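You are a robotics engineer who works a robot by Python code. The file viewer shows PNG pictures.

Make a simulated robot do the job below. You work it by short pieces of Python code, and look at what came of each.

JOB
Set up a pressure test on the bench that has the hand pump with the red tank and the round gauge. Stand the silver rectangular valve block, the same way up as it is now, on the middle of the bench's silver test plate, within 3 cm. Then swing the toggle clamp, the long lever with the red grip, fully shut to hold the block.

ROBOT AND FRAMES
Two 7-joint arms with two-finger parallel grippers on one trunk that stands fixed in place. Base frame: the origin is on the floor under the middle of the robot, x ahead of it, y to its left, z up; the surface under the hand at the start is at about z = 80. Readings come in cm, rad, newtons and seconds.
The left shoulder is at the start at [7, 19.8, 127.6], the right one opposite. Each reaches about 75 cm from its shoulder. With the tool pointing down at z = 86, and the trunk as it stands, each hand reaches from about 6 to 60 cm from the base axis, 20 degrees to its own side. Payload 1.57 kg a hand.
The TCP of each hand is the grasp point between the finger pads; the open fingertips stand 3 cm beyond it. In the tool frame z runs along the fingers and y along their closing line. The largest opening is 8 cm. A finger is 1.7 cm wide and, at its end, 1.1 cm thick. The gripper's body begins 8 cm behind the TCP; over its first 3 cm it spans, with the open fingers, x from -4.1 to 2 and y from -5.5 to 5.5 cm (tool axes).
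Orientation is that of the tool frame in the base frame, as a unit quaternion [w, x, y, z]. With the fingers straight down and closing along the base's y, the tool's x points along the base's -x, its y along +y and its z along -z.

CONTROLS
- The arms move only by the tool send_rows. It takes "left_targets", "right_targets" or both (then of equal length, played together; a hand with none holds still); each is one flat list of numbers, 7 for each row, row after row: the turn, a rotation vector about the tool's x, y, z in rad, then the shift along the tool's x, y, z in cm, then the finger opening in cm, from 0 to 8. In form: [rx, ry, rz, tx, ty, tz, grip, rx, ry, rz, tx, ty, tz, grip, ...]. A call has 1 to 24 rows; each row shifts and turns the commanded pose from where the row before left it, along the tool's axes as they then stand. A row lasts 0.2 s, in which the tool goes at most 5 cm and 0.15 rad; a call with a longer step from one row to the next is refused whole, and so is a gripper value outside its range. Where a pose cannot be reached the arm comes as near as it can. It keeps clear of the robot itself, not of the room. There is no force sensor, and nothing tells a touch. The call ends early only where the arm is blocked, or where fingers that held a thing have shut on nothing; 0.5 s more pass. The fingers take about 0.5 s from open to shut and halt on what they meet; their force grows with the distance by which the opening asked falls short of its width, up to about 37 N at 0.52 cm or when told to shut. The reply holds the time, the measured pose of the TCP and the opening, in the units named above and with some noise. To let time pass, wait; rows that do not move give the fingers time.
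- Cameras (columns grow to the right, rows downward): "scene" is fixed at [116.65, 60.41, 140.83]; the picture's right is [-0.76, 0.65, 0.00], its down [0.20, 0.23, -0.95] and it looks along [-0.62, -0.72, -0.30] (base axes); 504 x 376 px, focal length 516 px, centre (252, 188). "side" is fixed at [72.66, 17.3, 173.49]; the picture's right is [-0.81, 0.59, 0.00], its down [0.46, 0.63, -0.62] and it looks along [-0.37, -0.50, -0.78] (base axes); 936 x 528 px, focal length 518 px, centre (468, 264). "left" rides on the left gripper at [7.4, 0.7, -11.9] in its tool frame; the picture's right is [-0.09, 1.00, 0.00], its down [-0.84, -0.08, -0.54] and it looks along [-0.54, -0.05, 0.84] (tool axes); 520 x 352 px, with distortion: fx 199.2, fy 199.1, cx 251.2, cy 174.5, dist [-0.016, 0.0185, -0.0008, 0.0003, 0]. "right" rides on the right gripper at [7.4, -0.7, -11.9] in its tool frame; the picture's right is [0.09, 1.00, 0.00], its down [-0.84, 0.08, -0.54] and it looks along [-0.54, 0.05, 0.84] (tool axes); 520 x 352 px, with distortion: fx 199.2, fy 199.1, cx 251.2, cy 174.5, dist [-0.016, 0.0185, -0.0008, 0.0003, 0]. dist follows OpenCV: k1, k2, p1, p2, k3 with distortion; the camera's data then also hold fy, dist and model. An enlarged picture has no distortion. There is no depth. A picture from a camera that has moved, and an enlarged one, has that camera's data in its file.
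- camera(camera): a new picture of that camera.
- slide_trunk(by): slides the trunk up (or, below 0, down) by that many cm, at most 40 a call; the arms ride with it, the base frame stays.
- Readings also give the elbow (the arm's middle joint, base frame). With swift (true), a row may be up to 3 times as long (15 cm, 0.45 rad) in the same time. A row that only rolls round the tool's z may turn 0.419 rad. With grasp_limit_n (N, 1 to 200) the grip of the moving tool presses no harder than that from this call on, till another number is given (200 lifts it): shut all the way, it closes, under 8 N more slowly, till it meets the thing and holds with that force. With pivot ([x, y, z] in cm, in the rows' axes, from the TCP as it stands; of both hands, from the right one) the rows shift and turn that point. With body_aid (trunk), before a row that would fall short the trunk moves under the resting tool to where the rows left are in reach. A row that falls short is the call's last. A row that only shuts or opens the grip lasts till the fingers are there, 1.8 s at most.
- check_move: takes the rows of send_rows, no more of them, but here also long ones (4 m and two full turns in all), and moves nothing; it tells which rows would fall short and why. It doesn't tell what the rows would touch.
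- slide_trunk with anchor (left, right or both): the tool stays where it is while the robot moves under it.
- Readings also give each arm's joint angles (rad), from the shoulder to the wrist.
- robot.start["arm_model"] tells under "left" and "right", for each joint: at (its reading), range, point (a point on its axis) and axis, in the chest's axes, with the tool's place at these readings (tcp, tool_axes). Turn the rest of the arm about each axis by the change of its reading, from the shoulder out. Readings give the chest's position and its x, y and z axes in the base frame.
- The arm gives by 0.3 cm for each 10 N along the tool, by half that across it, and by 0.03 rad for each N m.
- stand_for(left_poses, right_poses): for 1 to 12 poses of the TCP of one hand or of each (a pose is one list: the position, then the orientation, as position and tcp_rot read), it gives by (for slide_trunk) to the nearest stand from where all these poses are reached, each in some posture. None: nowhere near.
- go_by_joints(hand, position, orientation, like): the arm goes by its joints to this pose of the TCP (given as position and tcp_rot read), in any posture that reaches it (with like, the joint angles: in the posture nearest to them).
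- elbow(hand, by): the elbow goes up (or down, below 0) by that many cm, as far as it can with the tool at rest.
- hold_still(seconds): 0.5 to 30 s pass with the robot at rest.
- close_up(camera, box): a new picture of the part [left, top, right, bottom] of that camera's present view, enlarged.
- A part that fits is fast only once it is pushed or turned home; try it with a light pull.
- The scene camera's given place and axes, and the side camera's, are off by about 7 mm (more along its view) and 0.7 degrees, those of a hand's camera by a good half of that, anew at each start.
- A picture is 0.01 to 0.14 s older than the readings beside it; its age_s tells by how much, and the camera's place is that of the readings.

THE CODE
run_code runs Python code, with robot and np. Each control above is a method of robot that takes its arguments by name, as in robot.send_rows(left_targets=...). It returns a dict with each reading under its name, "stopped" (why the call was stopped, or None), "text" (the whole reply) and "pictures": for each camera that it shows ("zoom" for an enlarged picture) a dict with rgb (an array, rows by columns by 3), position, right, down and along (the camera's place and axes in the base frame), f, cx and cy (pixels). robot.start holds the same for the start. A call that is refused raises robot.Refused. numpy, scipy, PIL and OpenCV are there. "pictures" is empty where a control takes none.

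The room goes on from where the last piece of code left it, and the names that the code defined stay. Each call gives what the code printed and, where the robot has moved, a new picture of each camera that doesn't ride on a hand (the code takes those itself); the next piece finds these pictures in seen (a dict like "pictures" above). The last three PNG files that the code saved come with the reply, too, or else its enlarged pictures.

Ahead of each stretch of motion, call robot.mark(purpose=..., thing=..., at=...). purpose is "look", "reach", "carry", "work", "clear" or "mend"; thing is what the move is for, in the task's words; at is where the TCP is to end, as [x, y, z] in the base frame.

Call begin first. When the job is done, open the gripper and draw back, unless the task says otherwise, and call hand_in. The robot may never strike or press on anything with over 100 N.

Request:
begin()

```text
The code runs in /workdir/runs/start0.
clock: 0.0
left_position: [38.99, -1.5, 126.27]
left_tcp_rot: [-0.001, -0.001, 1.0, 0.001]
left_grip_width: 7.96
left_joint angles: [2.192, 0.332, -1.543, 1.707, 2.189, -1.705, 1.428]
left_elbow: [26.78, 25.39, 141.97]
right_position: [29.07, -36.37, 128.17]
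right_tcp_rot: [-0.001, -0.002, 1.0, 0.001]
right_grip_width: 8.01
right_joint angles: [0.679, 2.042, -0.03, 2.126, 2.286, -1.906, 0.506]
right_elbow: [2.12, -42.17, 137.9]
trunk travel left (down, up): [-84.9, 9.1]
chest position: [0.11, -0.15, 127.57]
chest axes: [[1.0, 0.0004, -0.0018], [-0.0004, 1.0, 0.0012], [0.0018, -0.0012, 1.0]]
at 0 s; pictures: scene, side
```

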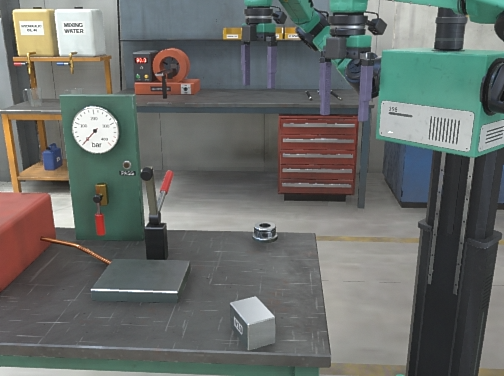

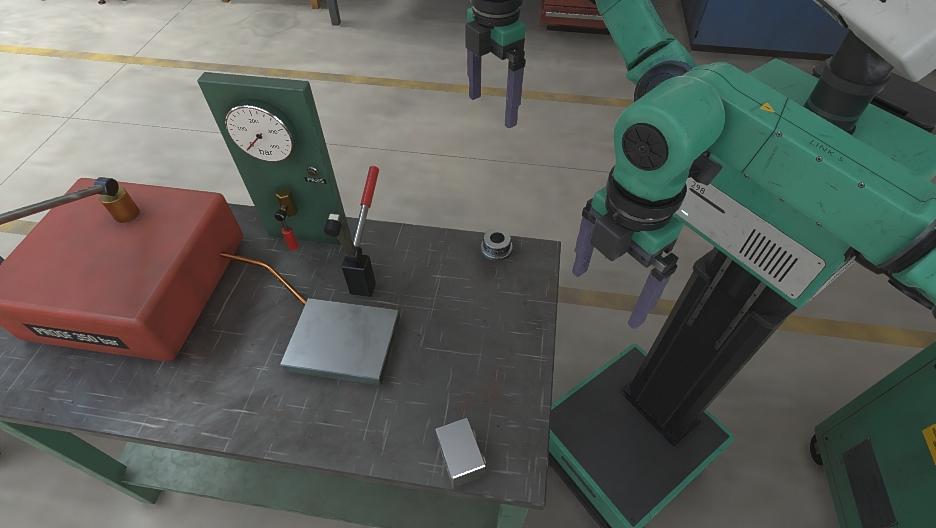

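```python
from PIL import Image
import cv2, json
print(robot.start.keys())
print(robot.start['arm_model'])
for k,v in robot.start['pictures'].items():
    print(k,{a:b for a,b in v.items() if a!='rgb'})
def save(p,name):
    Image.fromarray(np.array(p['rgb']).astype(np.uint8)).save(name)
z1=robot.close_up(camera='scene',box=[80,150,220,310])['pictures']['zoom']
z2=robot.close_up(camera='side',box=[270,150,430,390])['pictures']['zoom']
save(z1,'z1.png');save(z2,'z2.png')
for z in (z1,z2): print({a:b for a,b in z.items() if a!='rgb'}, z['rgb'].shape)
```

```text
dict_keys(['stopped', 'text', 'clock', 'left_position', 'left_tcp_rot', 'left_grip_width', 'left_joint angles', 'left_elbow', 'right_position', 'right_tcp_rot', 'right_grip_width', 'right_joint angles', 'right_elbow', 'trunk travel left (down, up)', 'chest position', 'chest axes', 'pictures', 'arm_model'])
{'left': {'at': [2.19266, 0.33091, -1.54322, 1.70711, 2.18847, -1.70588, 1.42838], 'range': [[-1.15192, 2.96706], [-0.40143, 2.56563], [-2.56563, 2.56563], [0.03491, 2.51327], [-2.86234, 2.86234], [-2.00713, 2.00713], [-3.00197, 3.00197]], 'point': [[6.77, 13.5, 0.03], [6.77, 19.99, 0.02], [12.53, 22.43, 4.16], [26.64, 25.49, 14.4], [30.14, 17.09, 17.24], [38.55, -1.11, 19.9], [38.57, -1.12, 14.4]], 'axis': [[0.0, -1.0, 0.0012], [-0.5839, 0.001, 0.8118], [-0.7678, -0.3255, -0.5519], [0.591, -0.027, -0.8062], [-0.1409, 0.9806, -0.1361], [-0.9898, -0.1425, -0.0024], [-0.0026, 0.0012, 1.0]], 'slides': [False, False, False, False, False, False, False], 'tcp': [38.61, -1.14, -1.1], 'tool_axes': [[-1.0, -0.0006, -0.0026], [-0.0006, 1.0, -0.0012], [0.0026, -0.0012, -1.0]]}, 'right': {'at': [0.67858, 2.04151, -0.02897, 2.12599, 2.28673, -1.90642, 0.50597], 'range': [[-1.15192, 2.96706], [-0.40143, 2.56563], [-2.56563, 2.56563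], [0.03491, 2.51327], [-2.86234, 2.86234], [-2.00713, 2.00713], [-3.00197, 3.00197]], 'point': [[6.77, -13.2, 0.06], [6.77, -19.68, 0.07], [4.63, -26.36, 2.72], [1.85, -41.98, 10.59], [9.86, -39.91, 15.34], [28.64, -36.03, 21.77], [28.65, -36.04, 16.27]], 'axis': [[0.0, -1.0, 0.0012], [-0.7774, -0.0007, -0.629], [-0.2852, -0.8909, 0.3536], [-0.5378, 0.4541, 0.7103], [0.8245, 0.4589, 0.3309], [0.4856, -0.8742, 0.0025], [0.0026, -0.0014, -1.0]], 'slides': [False, False, False, False, False, False, False], 'tcp': [28.7, -36.06, 0.77], 'tool_axes': [[-1.0, -0.0011, -0.0026], [-0.0011, 1.0, -0.0014], [0.0026, -0.0014, -1.0]]}}
scene {'position': array([116.65,  60.41, 140.83]), 'right': array([-0.7557,  0.6549,  0.    ]), 'down': array([ 0.1989,  0.2295, -0.9528]), 'along': array([-0.624 , -0.7201, -0.3036]), 'f': 516.5, 'cx': 252.0, 'cy': 188.0, 'age_s': 0.141}
right {'position': array([ 21.87, -36.86, 140.01]), 'right': array([-9.300e-02,  9.957e-01,  5.000e-04]), 'down': array([0.837 , 0.0779, 0.5416]), 'along': array([ 0.5391,  0.0508, -0.8406]), 'f': 199.2, 'cx': 251.2, 'cy': 174.5, 'fy': 199.1, 'dist': array([-0.016 ,  0.0185, -0.0008,  0.0003,  0.    ]), 'model': 'radial', 'age_s': 0.113}
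left {'position': array([ 31.76,  -0.72, 138.26]), 'right': array([0.0917, 0.9957, 0.0025]), 'down': array([ 0.8379, -0.0785,  0.5401]), 'along': array([ 0.538 , -0.0475, -0.8417]), 'f': 199.2, 'cx': 251.2, 'cy': 174.5, 'fy': 199.1, 'dist': array([-0.016 ,  0.0185, -0.0008,  0.0003,  0.    ]), 'model': 'radial', 'age_s': 0.109}
side {'position': array([ 72.66,  17.3 , 173.49]), 'right': array([-0.8063,  0.5916,  0.    ]), 'down': array([ 0.4626,  0.6305, -0.6233]), 'along': array([-0.3687, -0.5025, -0.782 ]), 'f': 518.4, 'cx': 468.0, 'cy': 264.0, 'age_s': 0.135}
{'position': array([116.65,  60.41, 140.83]), 'right': array([-0.7557,  0.6549,  0.    ]), 'down': array([ 0.1989,  0.2295, -0.9528]), 'along': array([-0.624 , -0.7201, -0.3036]), 'f': 1213.8, 'cx': 491.7, 'cy': 89.3, 'age_s': 0.141} (376, 504, 3)
{'position': array([ 72.66,  17.3 , 173.49]), 'right': array([-0.8063,  0.5916,  0.    ]), 'down': array([ 0.4626,  0.6305, -0.6233]), 'along': array([-0.3687, -0.5025, -0.782 ]), 'f': 1140.4, 'cx': 727.6, 'cy': 250.8, 'age_s': 0.135} (528, 936, 3)
at 0 s; pictures: z1.png, z2.png
```

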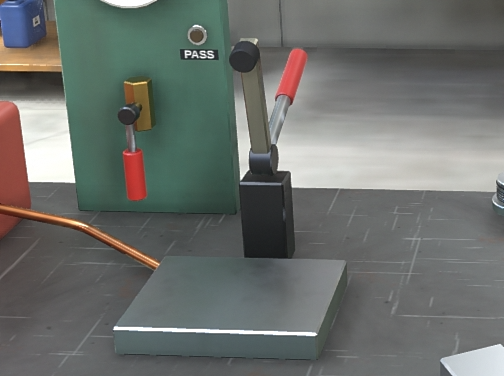

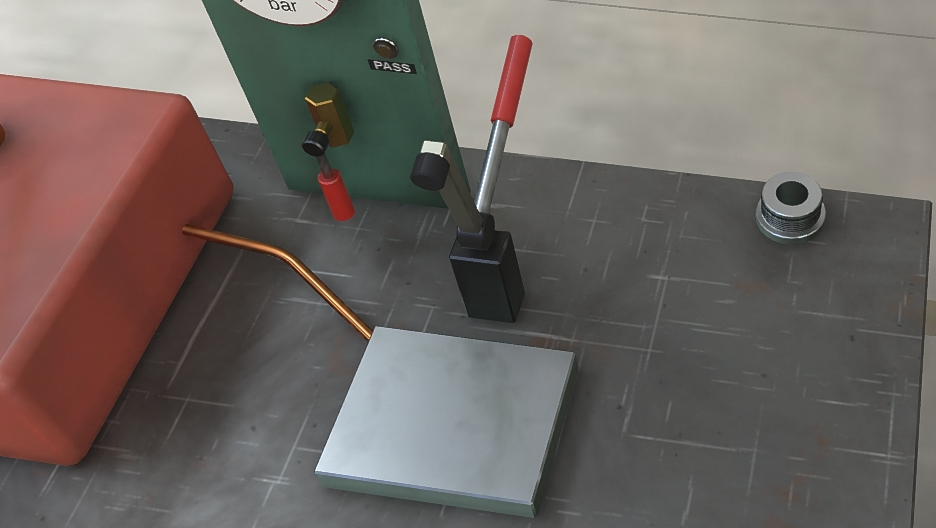

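```python
z3=robot.close_up(camera='scene',box=[105,160,215,270])['pictures']['zoom']
z4=robot.close_up(camera='side',box=[300,155,410,305])['pictures']['zoom']
def up(p,name,s=2):
    im=Image.fromarray(np.array(p['rgb']).astype(np.uint8)); im=im.resize((im.width*s,im.height*s),Image.LANCZOS); im.save(name)
up(z3,'z3.png');save(z4,'z4.png')
L=robot.camera(camera='left')['pictures']['left'];R=robot.camera(camera='right')['pictures']['right']
im=Image.fromarray(np.vstack([L['rgb'],R['rgb']]).astype(np.uint8)); im.resize((1040,1408),Image.LANCZOS).save('h.png')
```

```text
at 0 s; pictures: z3.png, z4.png, h.png
```

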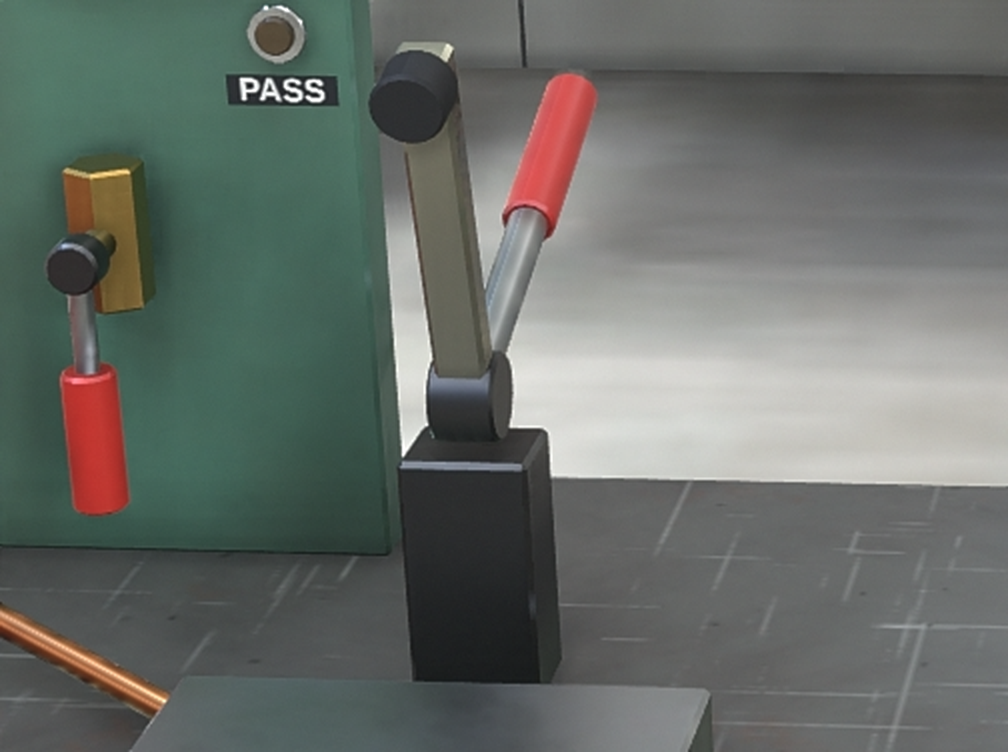

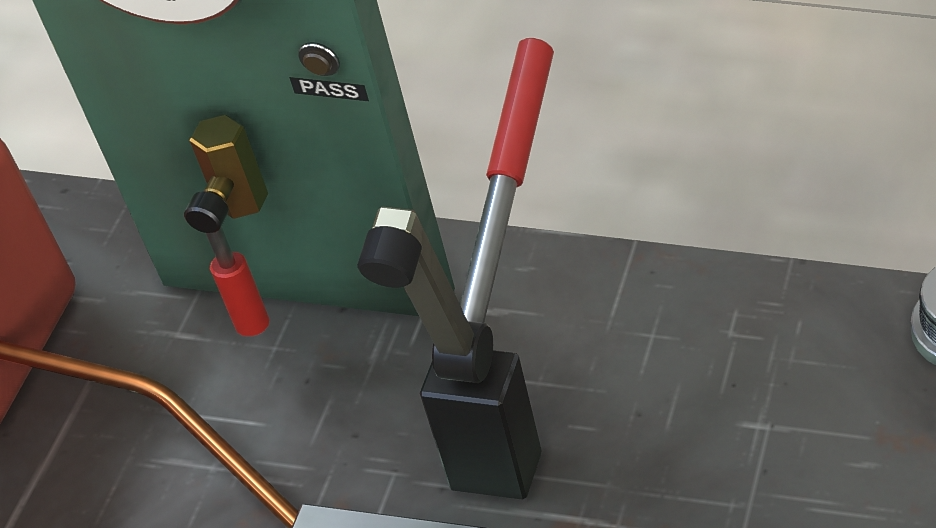

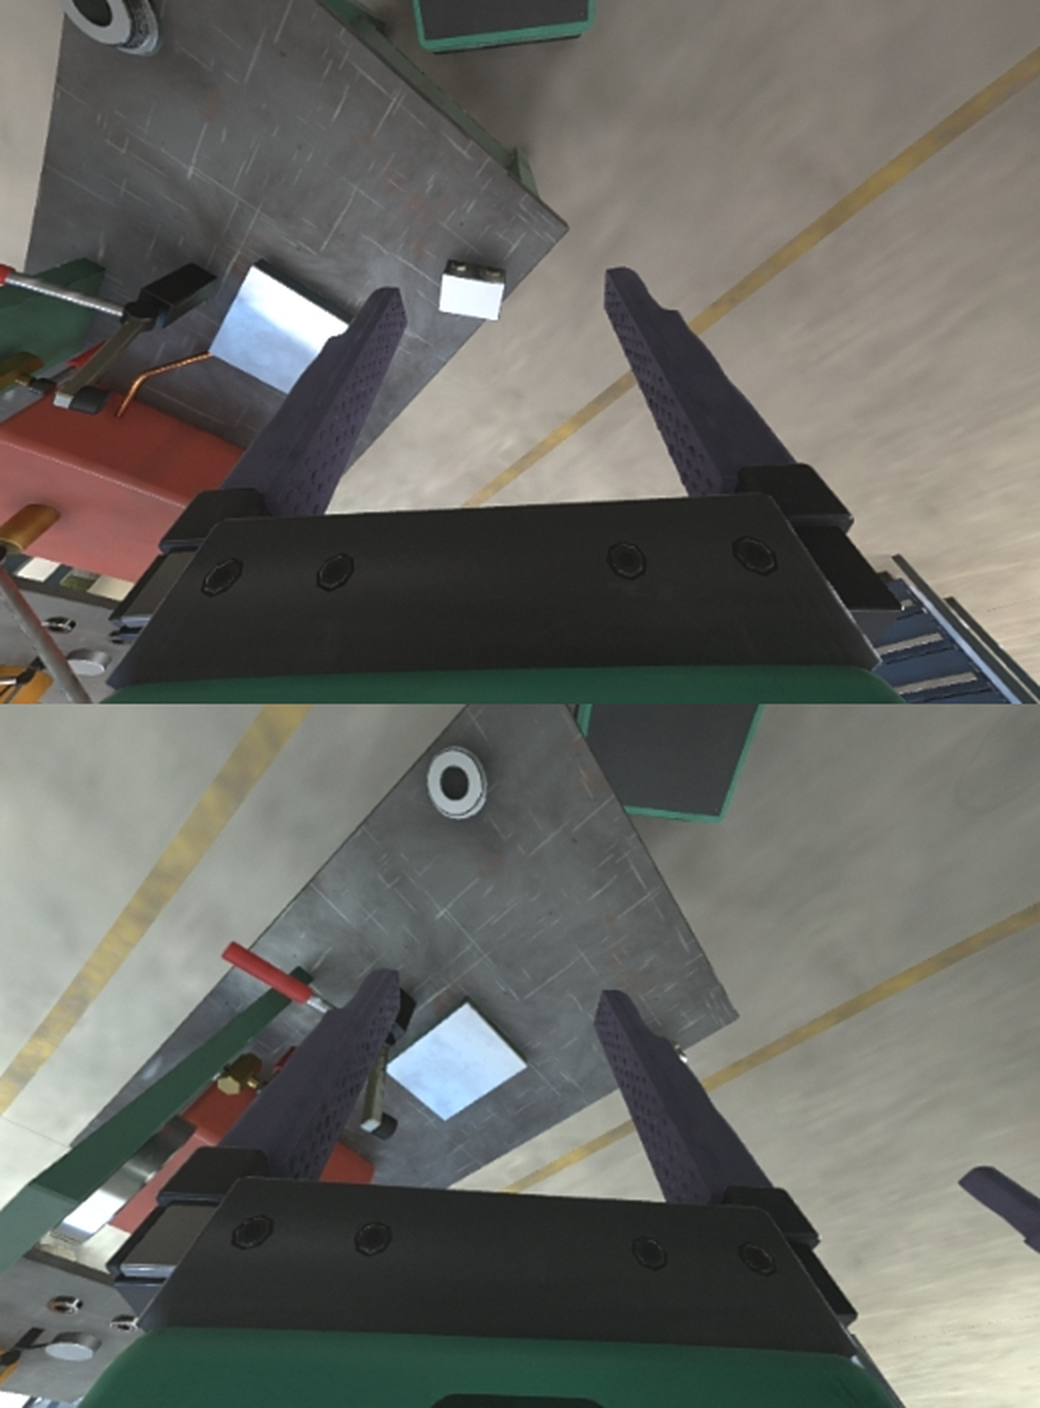

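```python
b1=robot.close_up(camera='scene',box=[210,285,294,360])['pictures']['zoom']
b2=robot.close_up(camera='side',box=[410,405,510,495])['pictures']['zoom']
b3=robot.close_up(camera='left',box=[195,115,280,175])['pictures']['zoom']
up(b1,'b1.png');save(b2,'b2.png');up(b3,'b3.png')
for z in (b1,b2,b3): print({a:b for a,b in z.items() if a!='rgb'}, z['rgb'].shape)
```

```text
{'position': array([116.65,  60.41, 140.83]), 'right': array([-0.7557,  0.6549,  0.    ]), 'down': array([ 0.1989,  0.2295, -0.9528]), 'along': array([-0.624 , -0.7201, -0.3036]), 'f': 2589.5, 'cx': 252.0, 'cy': -486.3, 'age_s': 0.141} (376, 504, 3)
{'position': array([ 72.66,  17.3 , 173.49]), 'right': array([-0.8063,  0.5916,  0.    ]), 'down': array([ 0.4626,  0.6305, -0.6233]), 'along': array([-0.3687, -0.5025, -0.782 ]), 'f': 3041.1, 'cx': 514.9, 'cy': -827.2, 'age_s': 0.135} (528, 936, 3)
{'position': array([ 31.76,  -0.72, 138.26]), 'right': array([0.0917, 0.9957, 0.0025]), 'down': array([ 0.8379, -0.0785,  0.5401]), 'along': array([ 0.538 , -0.0475, -0.8417]), 'f': 1170.7, 'cx': 340.8, 'cy': 350.1, 'age_s': 0.109} (353, 520, 3)
at 0 s; pictures: b1.png, b2.png, b3.png
```

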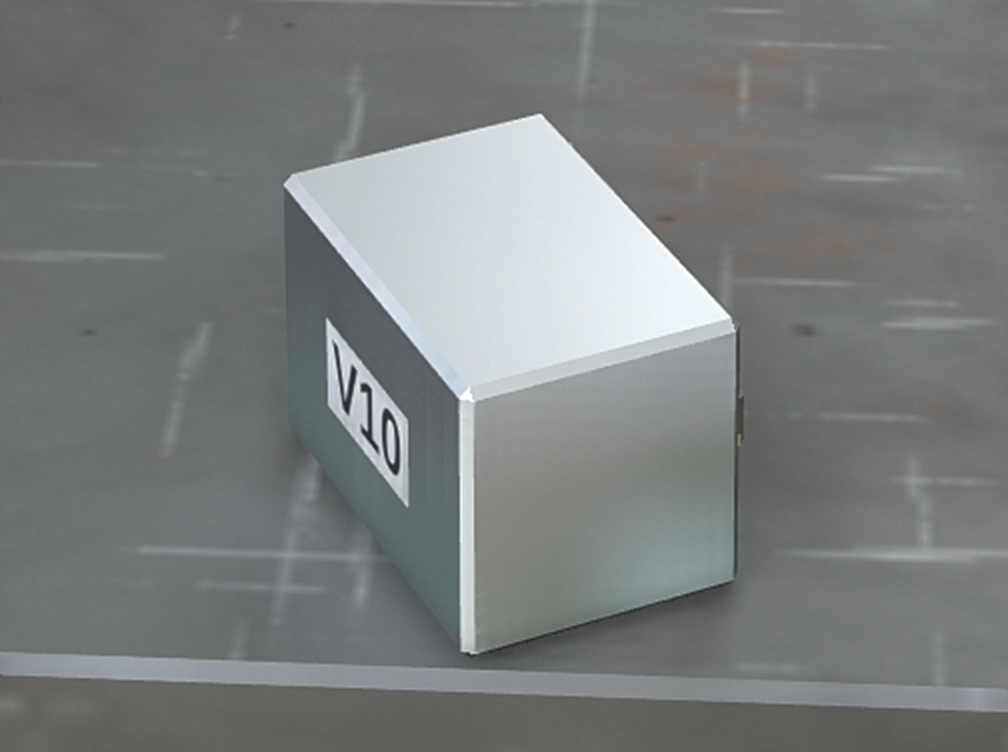

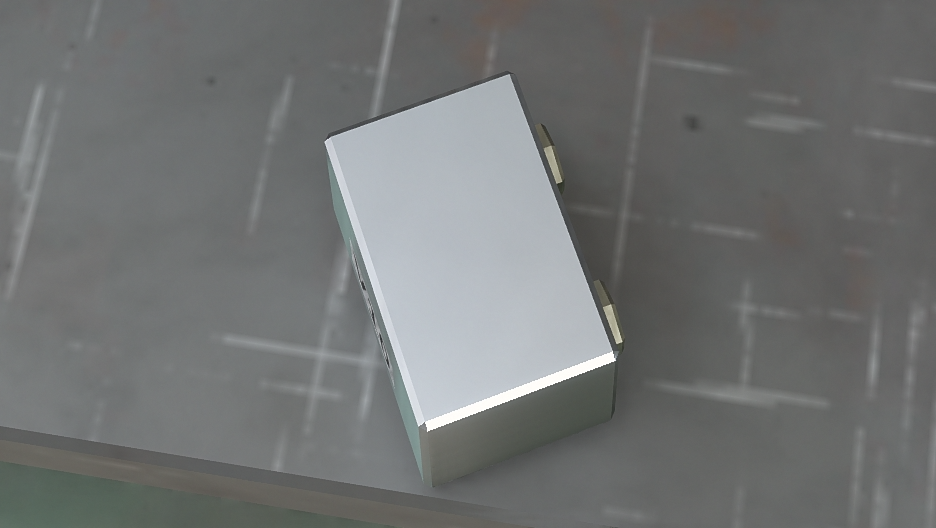

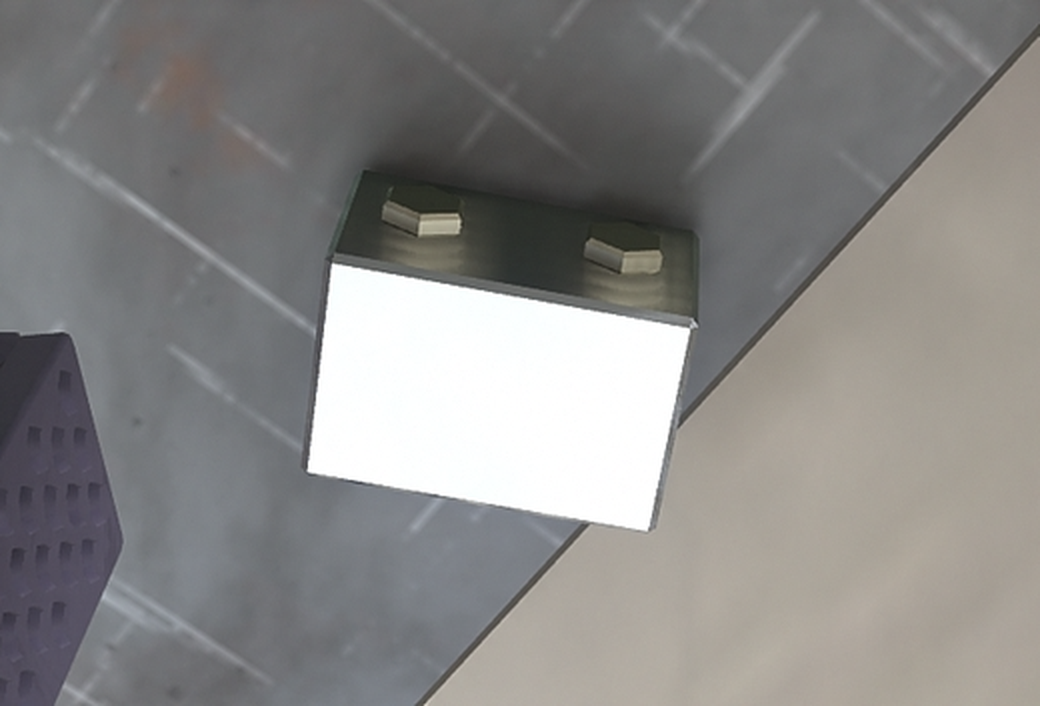

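```python
c1=robot.close_up(camera='left',box=[0,110,190,220])['pictures']['zoom']
c2=robot.close_up(camera='right',box=[100,105,275,225])['pictures']['zoom']
c3=robot.close_up(camera='side',box=[270,285,410,395])['pictures']['zoom']
up(c1,'c1.png');up(c2,'c2.png');save(c3,'c3.png')
def ray(p,u,v,s=1):
    u=(u+0.5)/s-0.5 if s!=1 else u; v=(v+0.5)/s-0.5 if s!=1 else v
    if 'dist' in p and p.get('dist') is not None:
        K=np.array([[p['f'],0,p['cx']],[0,p.get('fy',p['f']),p['cy']],[0,0,1]])
        x,y=cv2.undistortPoints(np.array([[[u,v]]],float),K,np.array(p['dist']))[0,0]
    else:
        x=(u-p['cx'])/p['f'];y=(v-p['cy'])/p['f']
    d=np.array(p['along'])+x*np.array(p['right'])+y*np.array(p['down'])
    return np.array(p['position'],float),d/np.linalg.norm(d)
def tri(*rs):
    A=np.zeros((3,3));b=np.zeros(3)
    for o,d in rs:
        M=np.eye(3)-np.outer(d,d);A+=M;b+=M@o
    x=np.linalg.solve(A,b)
    return x,[round(float(np.linalg.norm(np.cross(x-o,d))),2) for o,d in rs]
def onz(r,z):
    o,d=r;return o+d*(z-o[2])/d[2]
np.set_printoptions(precision=2,suppress=True)
B={'A':[(b1,293,175,2),(b2,332,138,1),(b3,307,472,2)],
'B':[(b1,541,114,2),(b2,510,74,1),(b3,332,263,2)],
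'C':[(b1,730,319,2),(b2,612,351,1),(b3,690,325,2)],
'D':[(b1,470,387,2),(b2,426,421,1),(b3,650,530,2)]}
for k,v in B.items(): print(k,tri(*[ray(*a) for a in v]))
```

```text
A (array([ 57.72, -12.9 ,  86.08]), [0.87, 0.52, 0.56])
B (array([ 52.32, -11.34,  86.16]), [0.87, 0.46, 0.6])
C (array([54.69, -3.1 , 86.13]), [0.84, 0.4, 0.65])
D (array([60.09, -4.6 , 86.15]), [0.83, 0.49, 0.62])
at 0 s; pictures: c1.png, c2.png, c3.png
```

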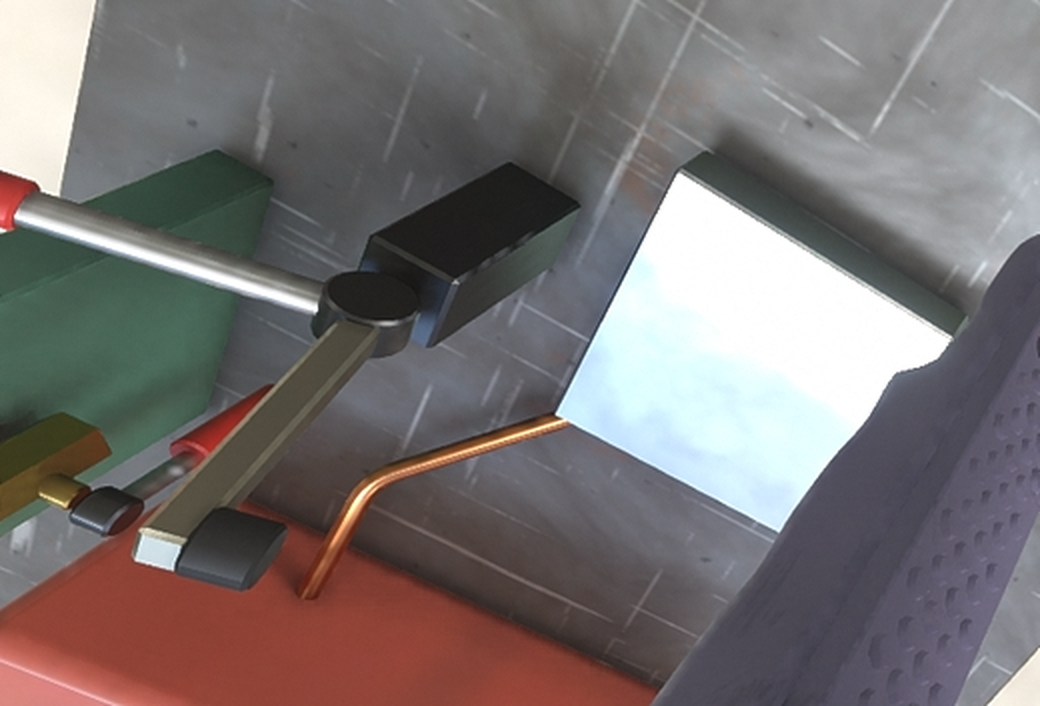

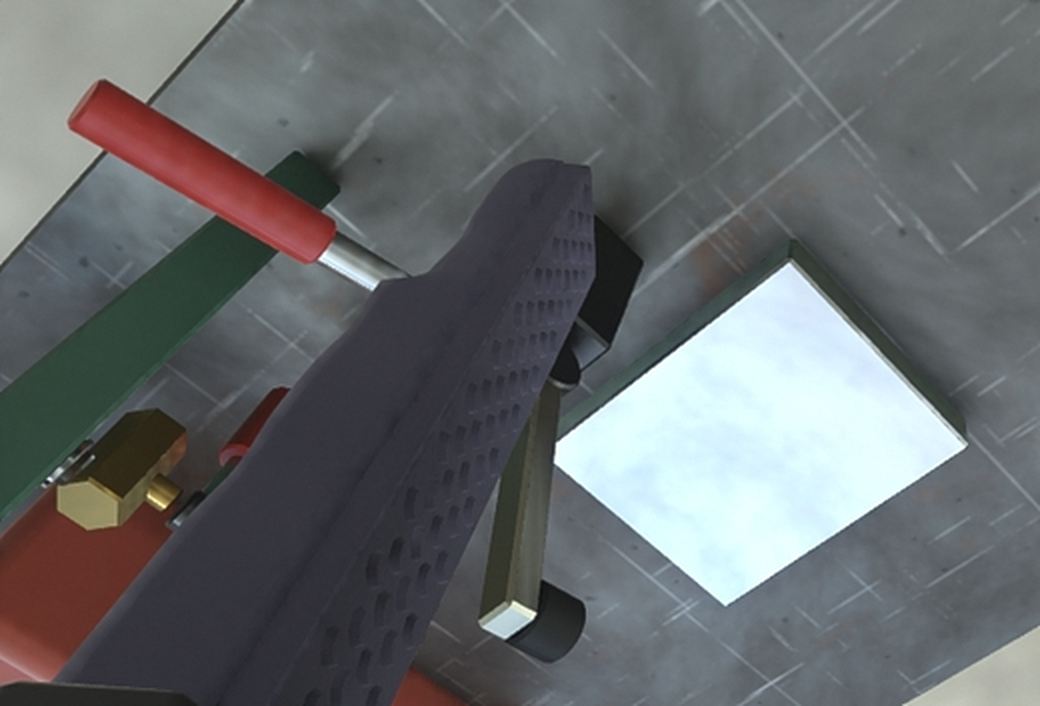

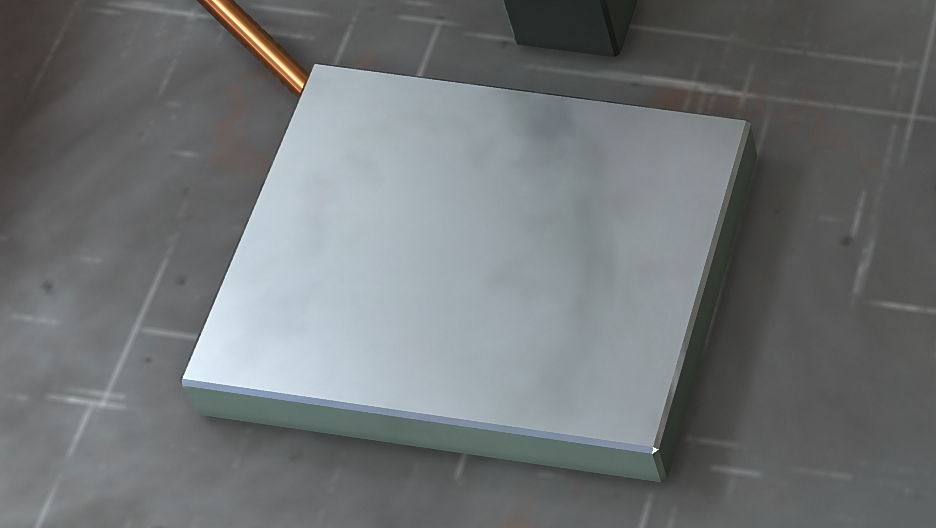

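```python
d1=robot.close_up(camera='scene',box=[85,245,200,310])['pictures']['zoom']
d2=robot.close_up(camera='scene',box=[240,205,330,255])['pictures']['zoom']
d3=robot.close_up(camera='side',box=[465,215,575,275])['pictures']['zoom']
d4=robot.close_up(camera='right',box=[190,10,280,70])['pictures']['zoom']
d5=robot.close_up(camera='scene',box=[230,30,390,130])['pictures']['zoom']
def arr(p,s=1):
    im=Image.fromarray(np.array(p['rgb']).astype(np.uint8)); return im.resize((im.width*s,im.height*s),Image.LANCZOS)
up(d1,'d1.png')
im=Image.new('RGB',(1040,910)); im.paste(arr(d2),(0,0)); im.paste(arr(d4),(510,0)); im.paste(arr(d3),(0,380)); im.save('d2.png')
up(d5,'d5.png')
```

```text
at 0 s; pictures: d1.png, d2.png, d5.png
```

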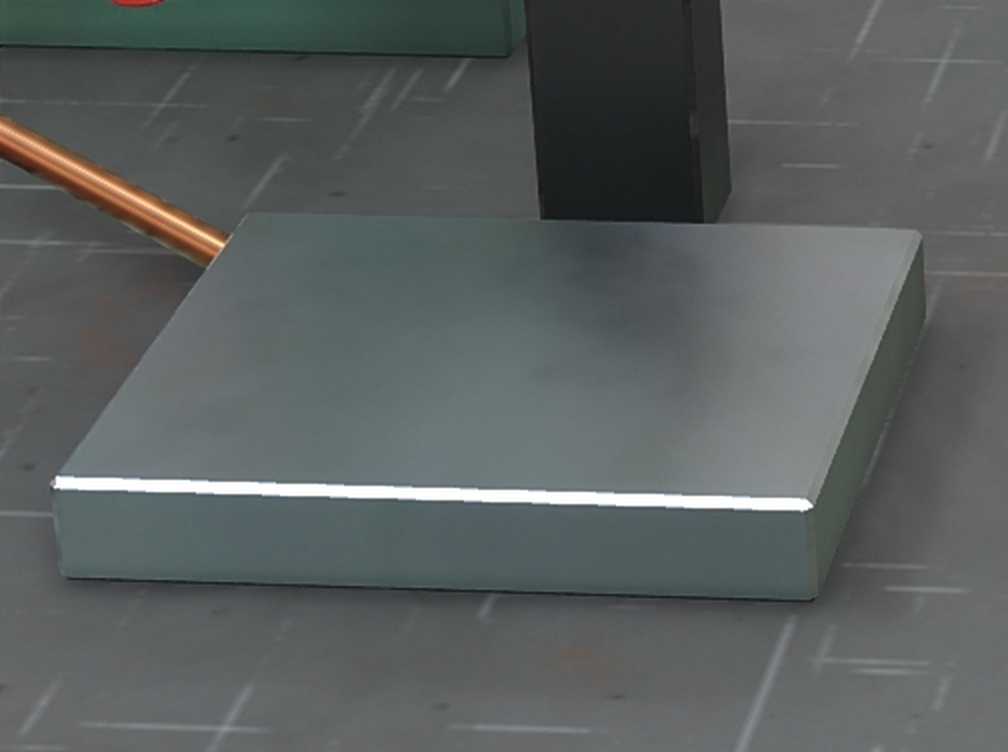

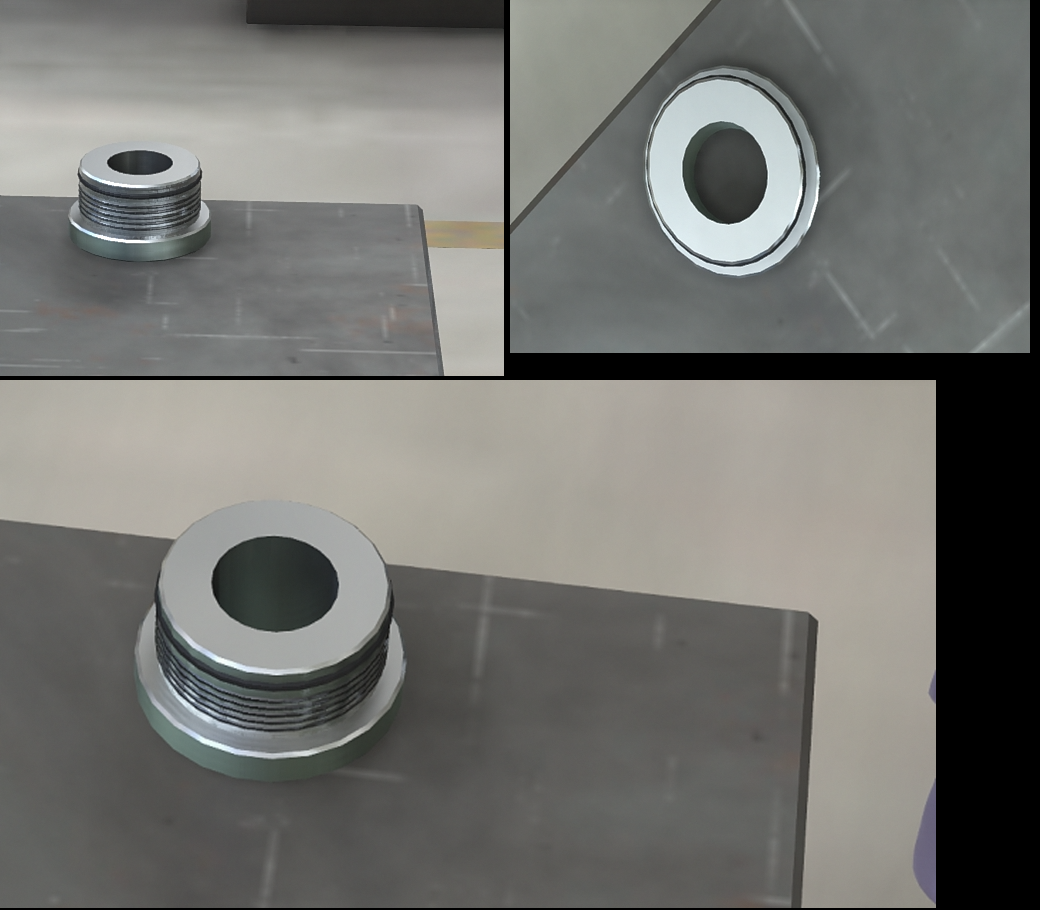

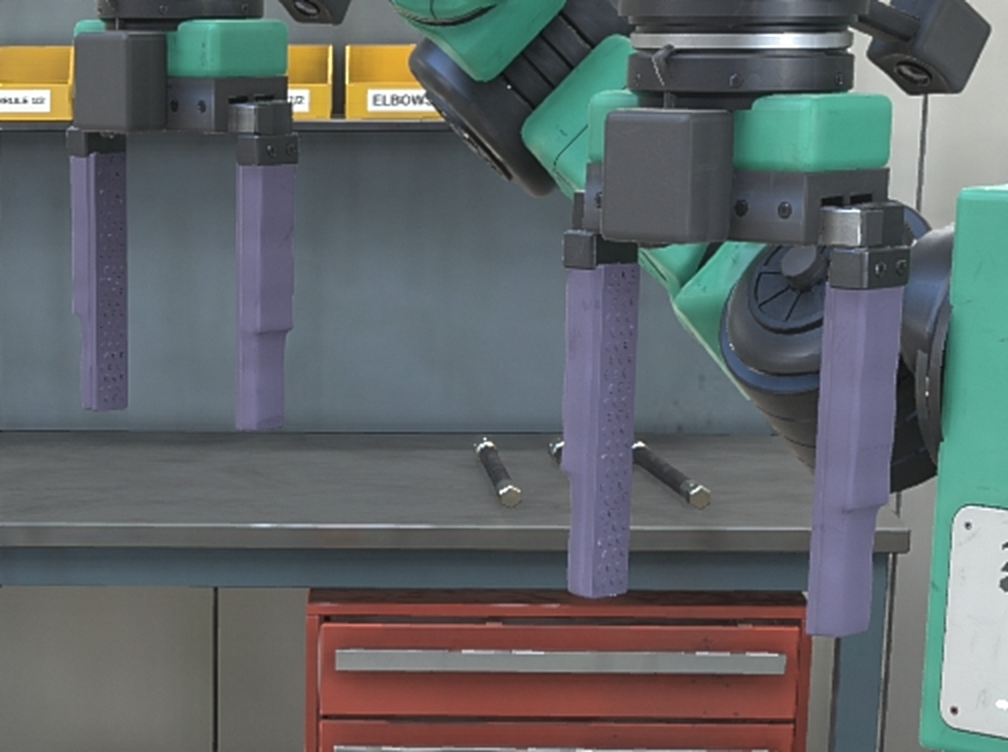

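```python
e1=robot.close_up(camera='side',box=[440,40,560,140])['pictures']['zoom']
e2=robot.close_up(camera='side',box=[550,220,700,340])['pictures']['zoom']
e3=robot.close_up(camera='side',box=[490,470,580,525])['pictures']['zoom']
e4=robot.close_up(camera='scene',box=[285,330,360,376])['pictures']['zoom']
e5=robot.close_up(camera='left',box=[245,85,325,145])['pictures']['zoom']
e6=robot.close_up(camera='right',box=[320,130,400,190])['pictures']['zoom']
save(e1,'e1.png');save(e2,'e2.png')
im=Image.new('RGB',(1450,890)); im.paste(arr(e3),(0,0)); im.paste(arr(e4),(940,0)); im.paste(arr(e5),(0,530));im.paste(arr(e6),(530,530)); im.save('e3.png')
```

```text
at 0 s; pictures: e1.png, e2.png, e3.png
```

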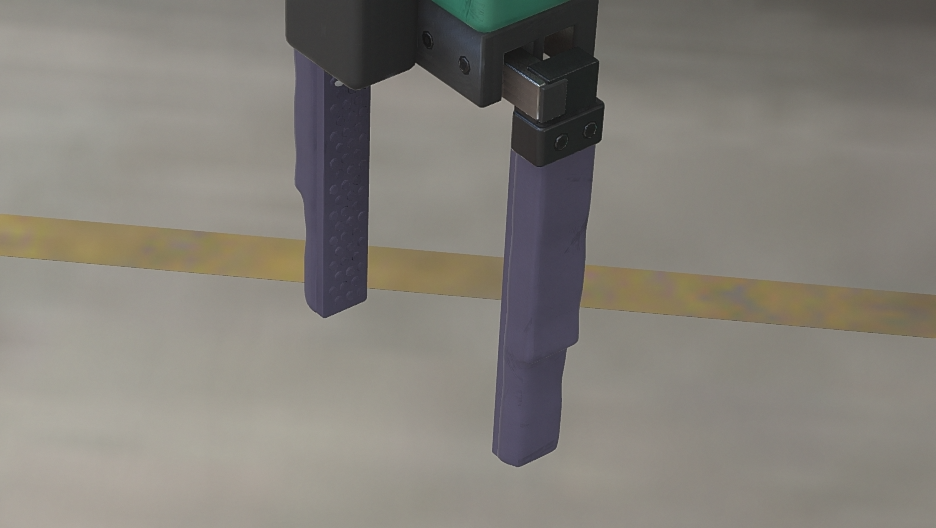

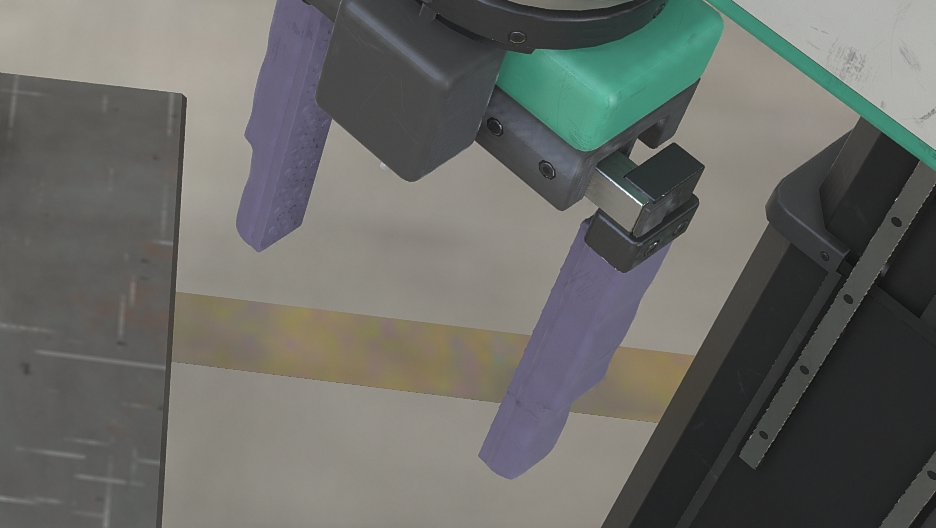

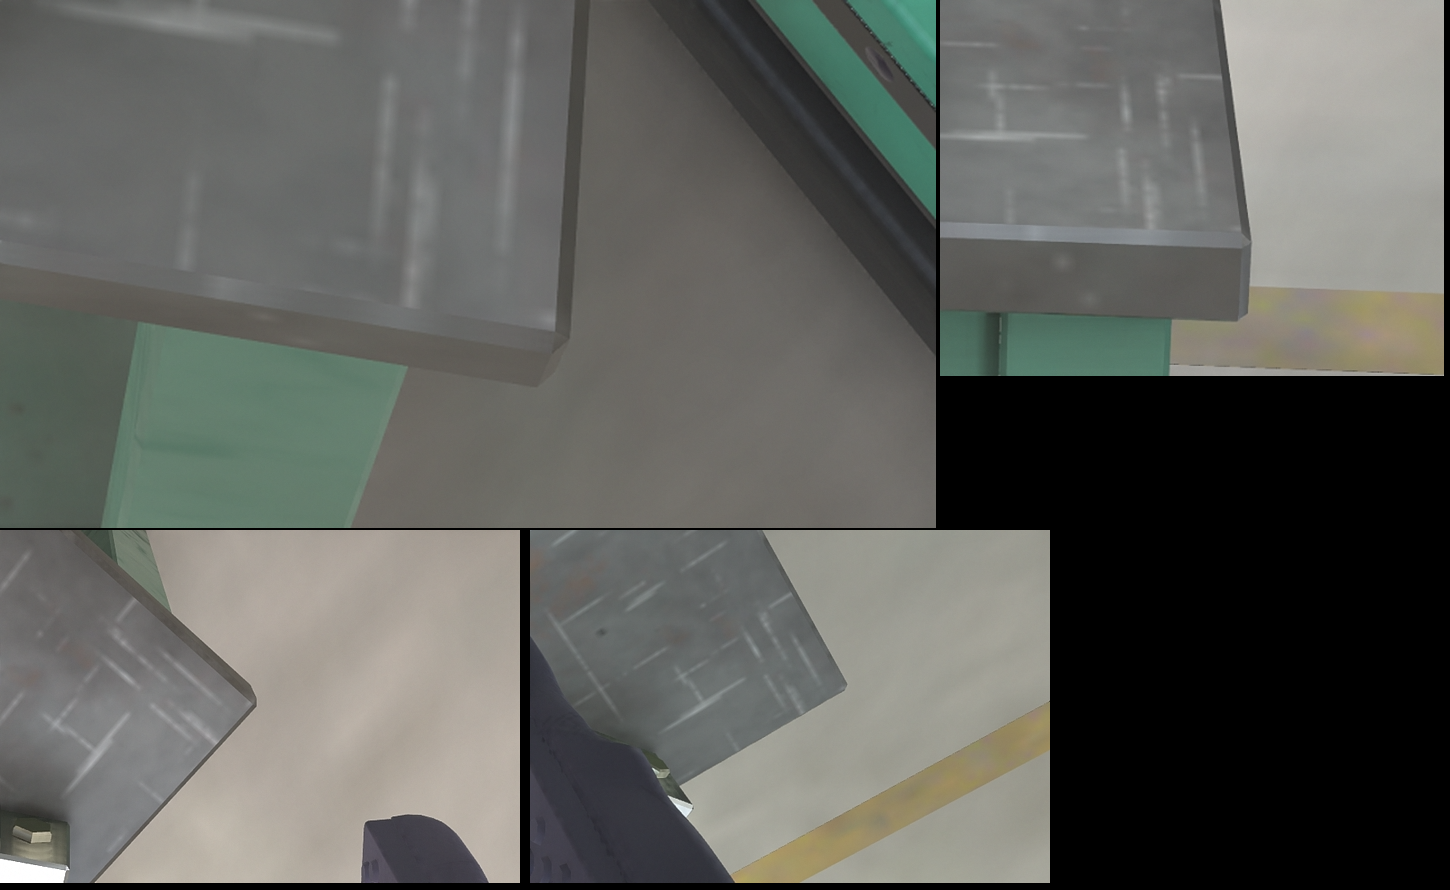

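```python
from scipy.optimize import least_squares
from scipy.spatial.transform import Rotation as Ro
for p in (z1,z3,b1,d1,d2,d5,e4): p['cam']='scene'
for p in (z2,z4,b2,c3,d3,e1,e2,e3): p['cam']='side'
for p in (b3,c1,e5,L): p['cam']='left'
for p in (c2,d4,e6,R): p['cam']='right'
obs=dict(B)
obs['C']=B['C']+[(e6,160,279,1)]
obs.update({
'P1':[(c3,314,65,1),(d1,247,213,2),(c1,556,414,2)],
'P2':[(c3,746,121,1),(d1,916,230,2),(c1,681,173,2),(c2,791,261,2)],
'P3':[(c3,653,447,1),(d1,806,498,2),(c2,963,445,2)],
'P4':[(c3,184,379,1),(d1,58,476,2),(c2,726,604,2)],
'ring':[(d2,140,162,1),(d4,215,172.5,1),(d3,275,203.5,1)],
'T1':[(d2,418,205,1),(d3,808,232,1)],
'T2':[(e3,555,331,1),(e4,301,233,1),(e5,248,171,1),(e6,313,156,1)],
'tip':[(z4,535,48,1),(c2,87,104,2),(z3,573,84,2)],
'red0':[(z3,529,221,2),(z4,505,178,1),(c1,22,202,2),(c2,322,241,2)],
'hubR':[(z3,502,395,2),(z4,485,351,1),(c1,372,296,2)],
'armend':[(z4,394,218,1),(c1,158,551,2),(c2,507,620,2)],
'postFR':[(z4,525,498,1),(c1,580,205,2)],
'postTFR':[(z4,502,401,1),(c1,455,282,2),(z3,523,464,2)],
'pad':[(z3,407,105,2),(z4,387,262,1)],
'panelFR':[(z3,390,555,2),(c1,273,184,2),(c2,341,189,2)],
})
known={'r1':([29.92,-40.37,125.17],[(e1,324,318,1),(d5,98,410,2)]),
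'r2':([28.22,-40.37,125.17],[(e1,366,300,1),(d5,127,408,2)]),
'r3':([29.92,-32.37,125.17],[(e1,493,453,1),(d5,237,429,2)]),
'l1':([39.84,-5.48,123.27],[(e2,259,252,1),(d5,593,597,2)]),
'l2':([38.14,-5.48,123.27],[(e2,301,226,1),(d5,627,593,2)]),
'l3':([39.84,2.48,123.27],[(e2,479,457,1),(d5,808,632,2)])}
cams=['scene','side','left','right']
def cray(a,corr):
    p=a[0];o,d=ray(*a);c=corr[p['cam']]
    M=np.array([p['right'],p['down'],p['along']]).T
    return o+M@c[3:], M@Ro.from_rotvec(c[:3]).apply(M.T@d)
def bundle(obs,known,verbose=True):
    names=list(obs)
    x0=np.concatenate([np.zeros(24)]+[tri(*[ray(*a) for a in obs[n]])[0] for n in names])
    def res(x):
        corr={c:x[6*i:6*i+6] for i,c in enumerate(cams)};r=[]
        for c in cams:
            k=1 if c in('scene','side') else .55
            r+=list(corr[c][:3]/(0.008*k))+list(corr[c][3:]/(np.array([.45,.45,.8])*k))
        for i,n in enumerate(names):
            X=x[24+3*i:27+3*i]
            for a in obs[n]:
                o,d=cray(a,corr);r+=list(np.cross(X-o,d)/(0.12 if n in('tip','red0','pad') else 0.06))
        for n,(X,l) in known.items():
            for a in l:
                o,d=cray(a,corr);r+=list(np.cross(np.array(X)-o,d)/0.2)
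        return np.array(r)
    s=least_squares(res,x0);x=s.x
    corr={c:x[6*i:6*i+6] for i,c in enumerate(cams)}
    P={n:x[24+3*i:27+3*i] for i,n in enumerate(names)}
    if verbose:
        print(s.cost)
        for c in cams: print(c,np.degrees(corr[c][:3]),corr[c][3:])
        for n in names: print(n,P[n],tri(*[cray(a,corr) for a in obs[n]])[1])
        for n,(X,l) in known.items(): 
            if len(l)>1: print(n,tri(*[cray(a,corr) for a in l])[0]-X)
    return corr,P
corr,P=bundle(obs,known)
```

```text
23.943247060066437
scene [-0.29  0.37  0.38] [ 0.21 -0.11  0.76]
side [-0.17 -0.11  0.12] [-0.27 -0.16 -0.42]
left [-0.02 -0.46 -0.07] [-0.17  0.25  0.12]
right [ 0.09  0.35 -0.16] [-0.12  0.12 -0.03]
A [ 57.78 -13.02  85.95] [0.02, 0.04, 0.06]
B [ 52.38 -11.46  85.94] [0.02, 0.02, 0.03]
C [54.82 -3.2  85.9 ] [0.0, 0.03, 0.05, 0.03]
D [60.2  -4.72 85.99] [0.02, 0.06, 0.05]
P1 [ 63.47 -53.69  82.9 ] [0.02, 0.07, 0.05]
P2 [ 49.62 -39.66  82.98] [0.05, 0.01, 0.03, 0.05]
P3 [ 60.65 -28.8   82.91] [0.07, 0.03, 0.05]
P4 [ 74.49 -42.57  83.01] [0.02, 0.02, 0.02]
ring [ 21.04 -42.46  84.02] [0.0, 0.01, 0.0]
T1 [  7.24 -35.43  79.91] [0.03, 0.04]
T2 [49.37  6.48 79.79] [0.07, 0.04, 0.04, 0.02]
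tip [ 38.41 -64.52  98.6 ] [0.19, 0.12, 0.16]
red0 [ 44.48 -58.57  95.42] [0.07, 0.07, 0.13, 0.12]
hubR [ 51.17 -50.28  92.  ] [0.01, 0.05, 0.05]
armend [ 54.43 -48.69 106.63] [0.07, 0.06, 0.05]
postFR [ 51.77 -47.98  80.24] [0.04, 0.04]
postTFR [ 51.69 -48.07  89.96] [0.08, 0.06, 0.08]
pad [ 55.75 -47.76 104.97] [0.04, 0.05]
panelFR [ 48.98 -64.24  80.19] [0.11, 0.06, 0.04]
r1 [-0.28 -0.29 -0.11]
r2 [-0.22 -0.36 -0.17]
r3 [-0.24 -0.05 -0.12]
l1 [-0.12 -0.13 -0.05]
l2 [-0.04 -0.13 -0.12]
l3 [-0.03  0.17  0.  ]
at 0 s; pictures: none, as the robot has not moved
```

```python
bc=np.mean([P[k] for k in 'ABCD'],0); bl=(P['C']+P['D']-P['A']-P['B']); bl[2]=0; bl/=np.linalg.norm(bl); bs=np.array([bl[1],-bl[0],0])
pc=np.mean([P[k] for k in ('P1','P2','P3','P4')],0)
print(bc,bl,np.degrees(np.arctan2(bl[1],bl[0])),pc)
def onplane(r,p0,n):
    o,d=r; return o+d*np.dot(p0-o,n)/np.dot(d,n)
for uv in [(383,203),(390,186),(428,184),(462,196),(460,215),(420,214),(585,238),(592,223),(630,221),(662,235),(662,253),(624,251)]:
    X=onplane(cray((b3,*uv,2),corr),bc-3.4*bs,bs); print(uv,round((X-bc)@bl,2),round(X[2],2))
S0=robot.start['pictures']; S0['scene']['cam']='scene'; S0['side']['cam']='side'
print('panel top',tri(cray((S0['scene'],133,96,1),corr),cray((S0['side'],305,91,1),corr)))
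def Rt(yaw,tilt):
    # lean direction yaw, tilt from straight down
    a=np.radians(yaw);t=np.radians(tilt)
    h=np.array([np.cos(a),np.sin(a),0]);z=h*np.sin(t)+np.array([0,0,-np.cos(t)]);y=np.array([-np.sin(a),np.cos(a),0])
    return np.array([np.cross(y,z),y,z]).T
def quat(M):
    q=Ro.from_matrix(M).as_quat(); return [float(q[3]),*map(float,q[:3])]
def mat(q): return Ro.from_quat([*q[1:],q[0]]).as_matrix()
hub=np.array([52.0,-51.1,92.0]);U=np.array([1,1,0])/2**.5;Wv=np.array([1,-1,0])/2**.5;Z=np.array([0,0,1.])
byaw=np.degrees(np.arctan2(bl[1],bl[0]))
for t in (0,10,15,20,25,30,35):
    poses=[[bc[0],bc[1],84.5]+quat(Rt(byaw,t)),[pc[0],pc[1],87.5]+quat(Rt(-45,t)),[pc[0],pc[1],91]+quat(Rt(-45,t))]
    print(t,robot.stand_for(right_poses=[list(map(float,p)) for p in poses])['text'])
```

```text
[56.29 -8.1  85.94] [0.28 0.96 0.  ] 73.64043016716761 [ 62.06 -41.18  82.95]
(383, 203) -3.51 83.17
(390, 186) -3.47 81.97
(428, 184) -2.57 81.37
(462, 196) -1.66 81.75
(460, 215) -1.61 83.03
(420, 214) -2.56 83.44
(585, 238) 1.53 83.04
(592, 223) 1.67 81.96
(630, 221) 2.63 81.34
(662, 235) 3.47 81.89
(662, 253) 3.48 83.09
(624, 251) 2.53 83.41
panel top (array([ 48.67, -64.26, 121.77]), [0.07, 0.08])
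0 by: None
10 by: None
15 by: None
20 by: None
25 by: -20.0
30 by: -20.0
35 by: -20.0
at 0 s; pictures: scene, side
```

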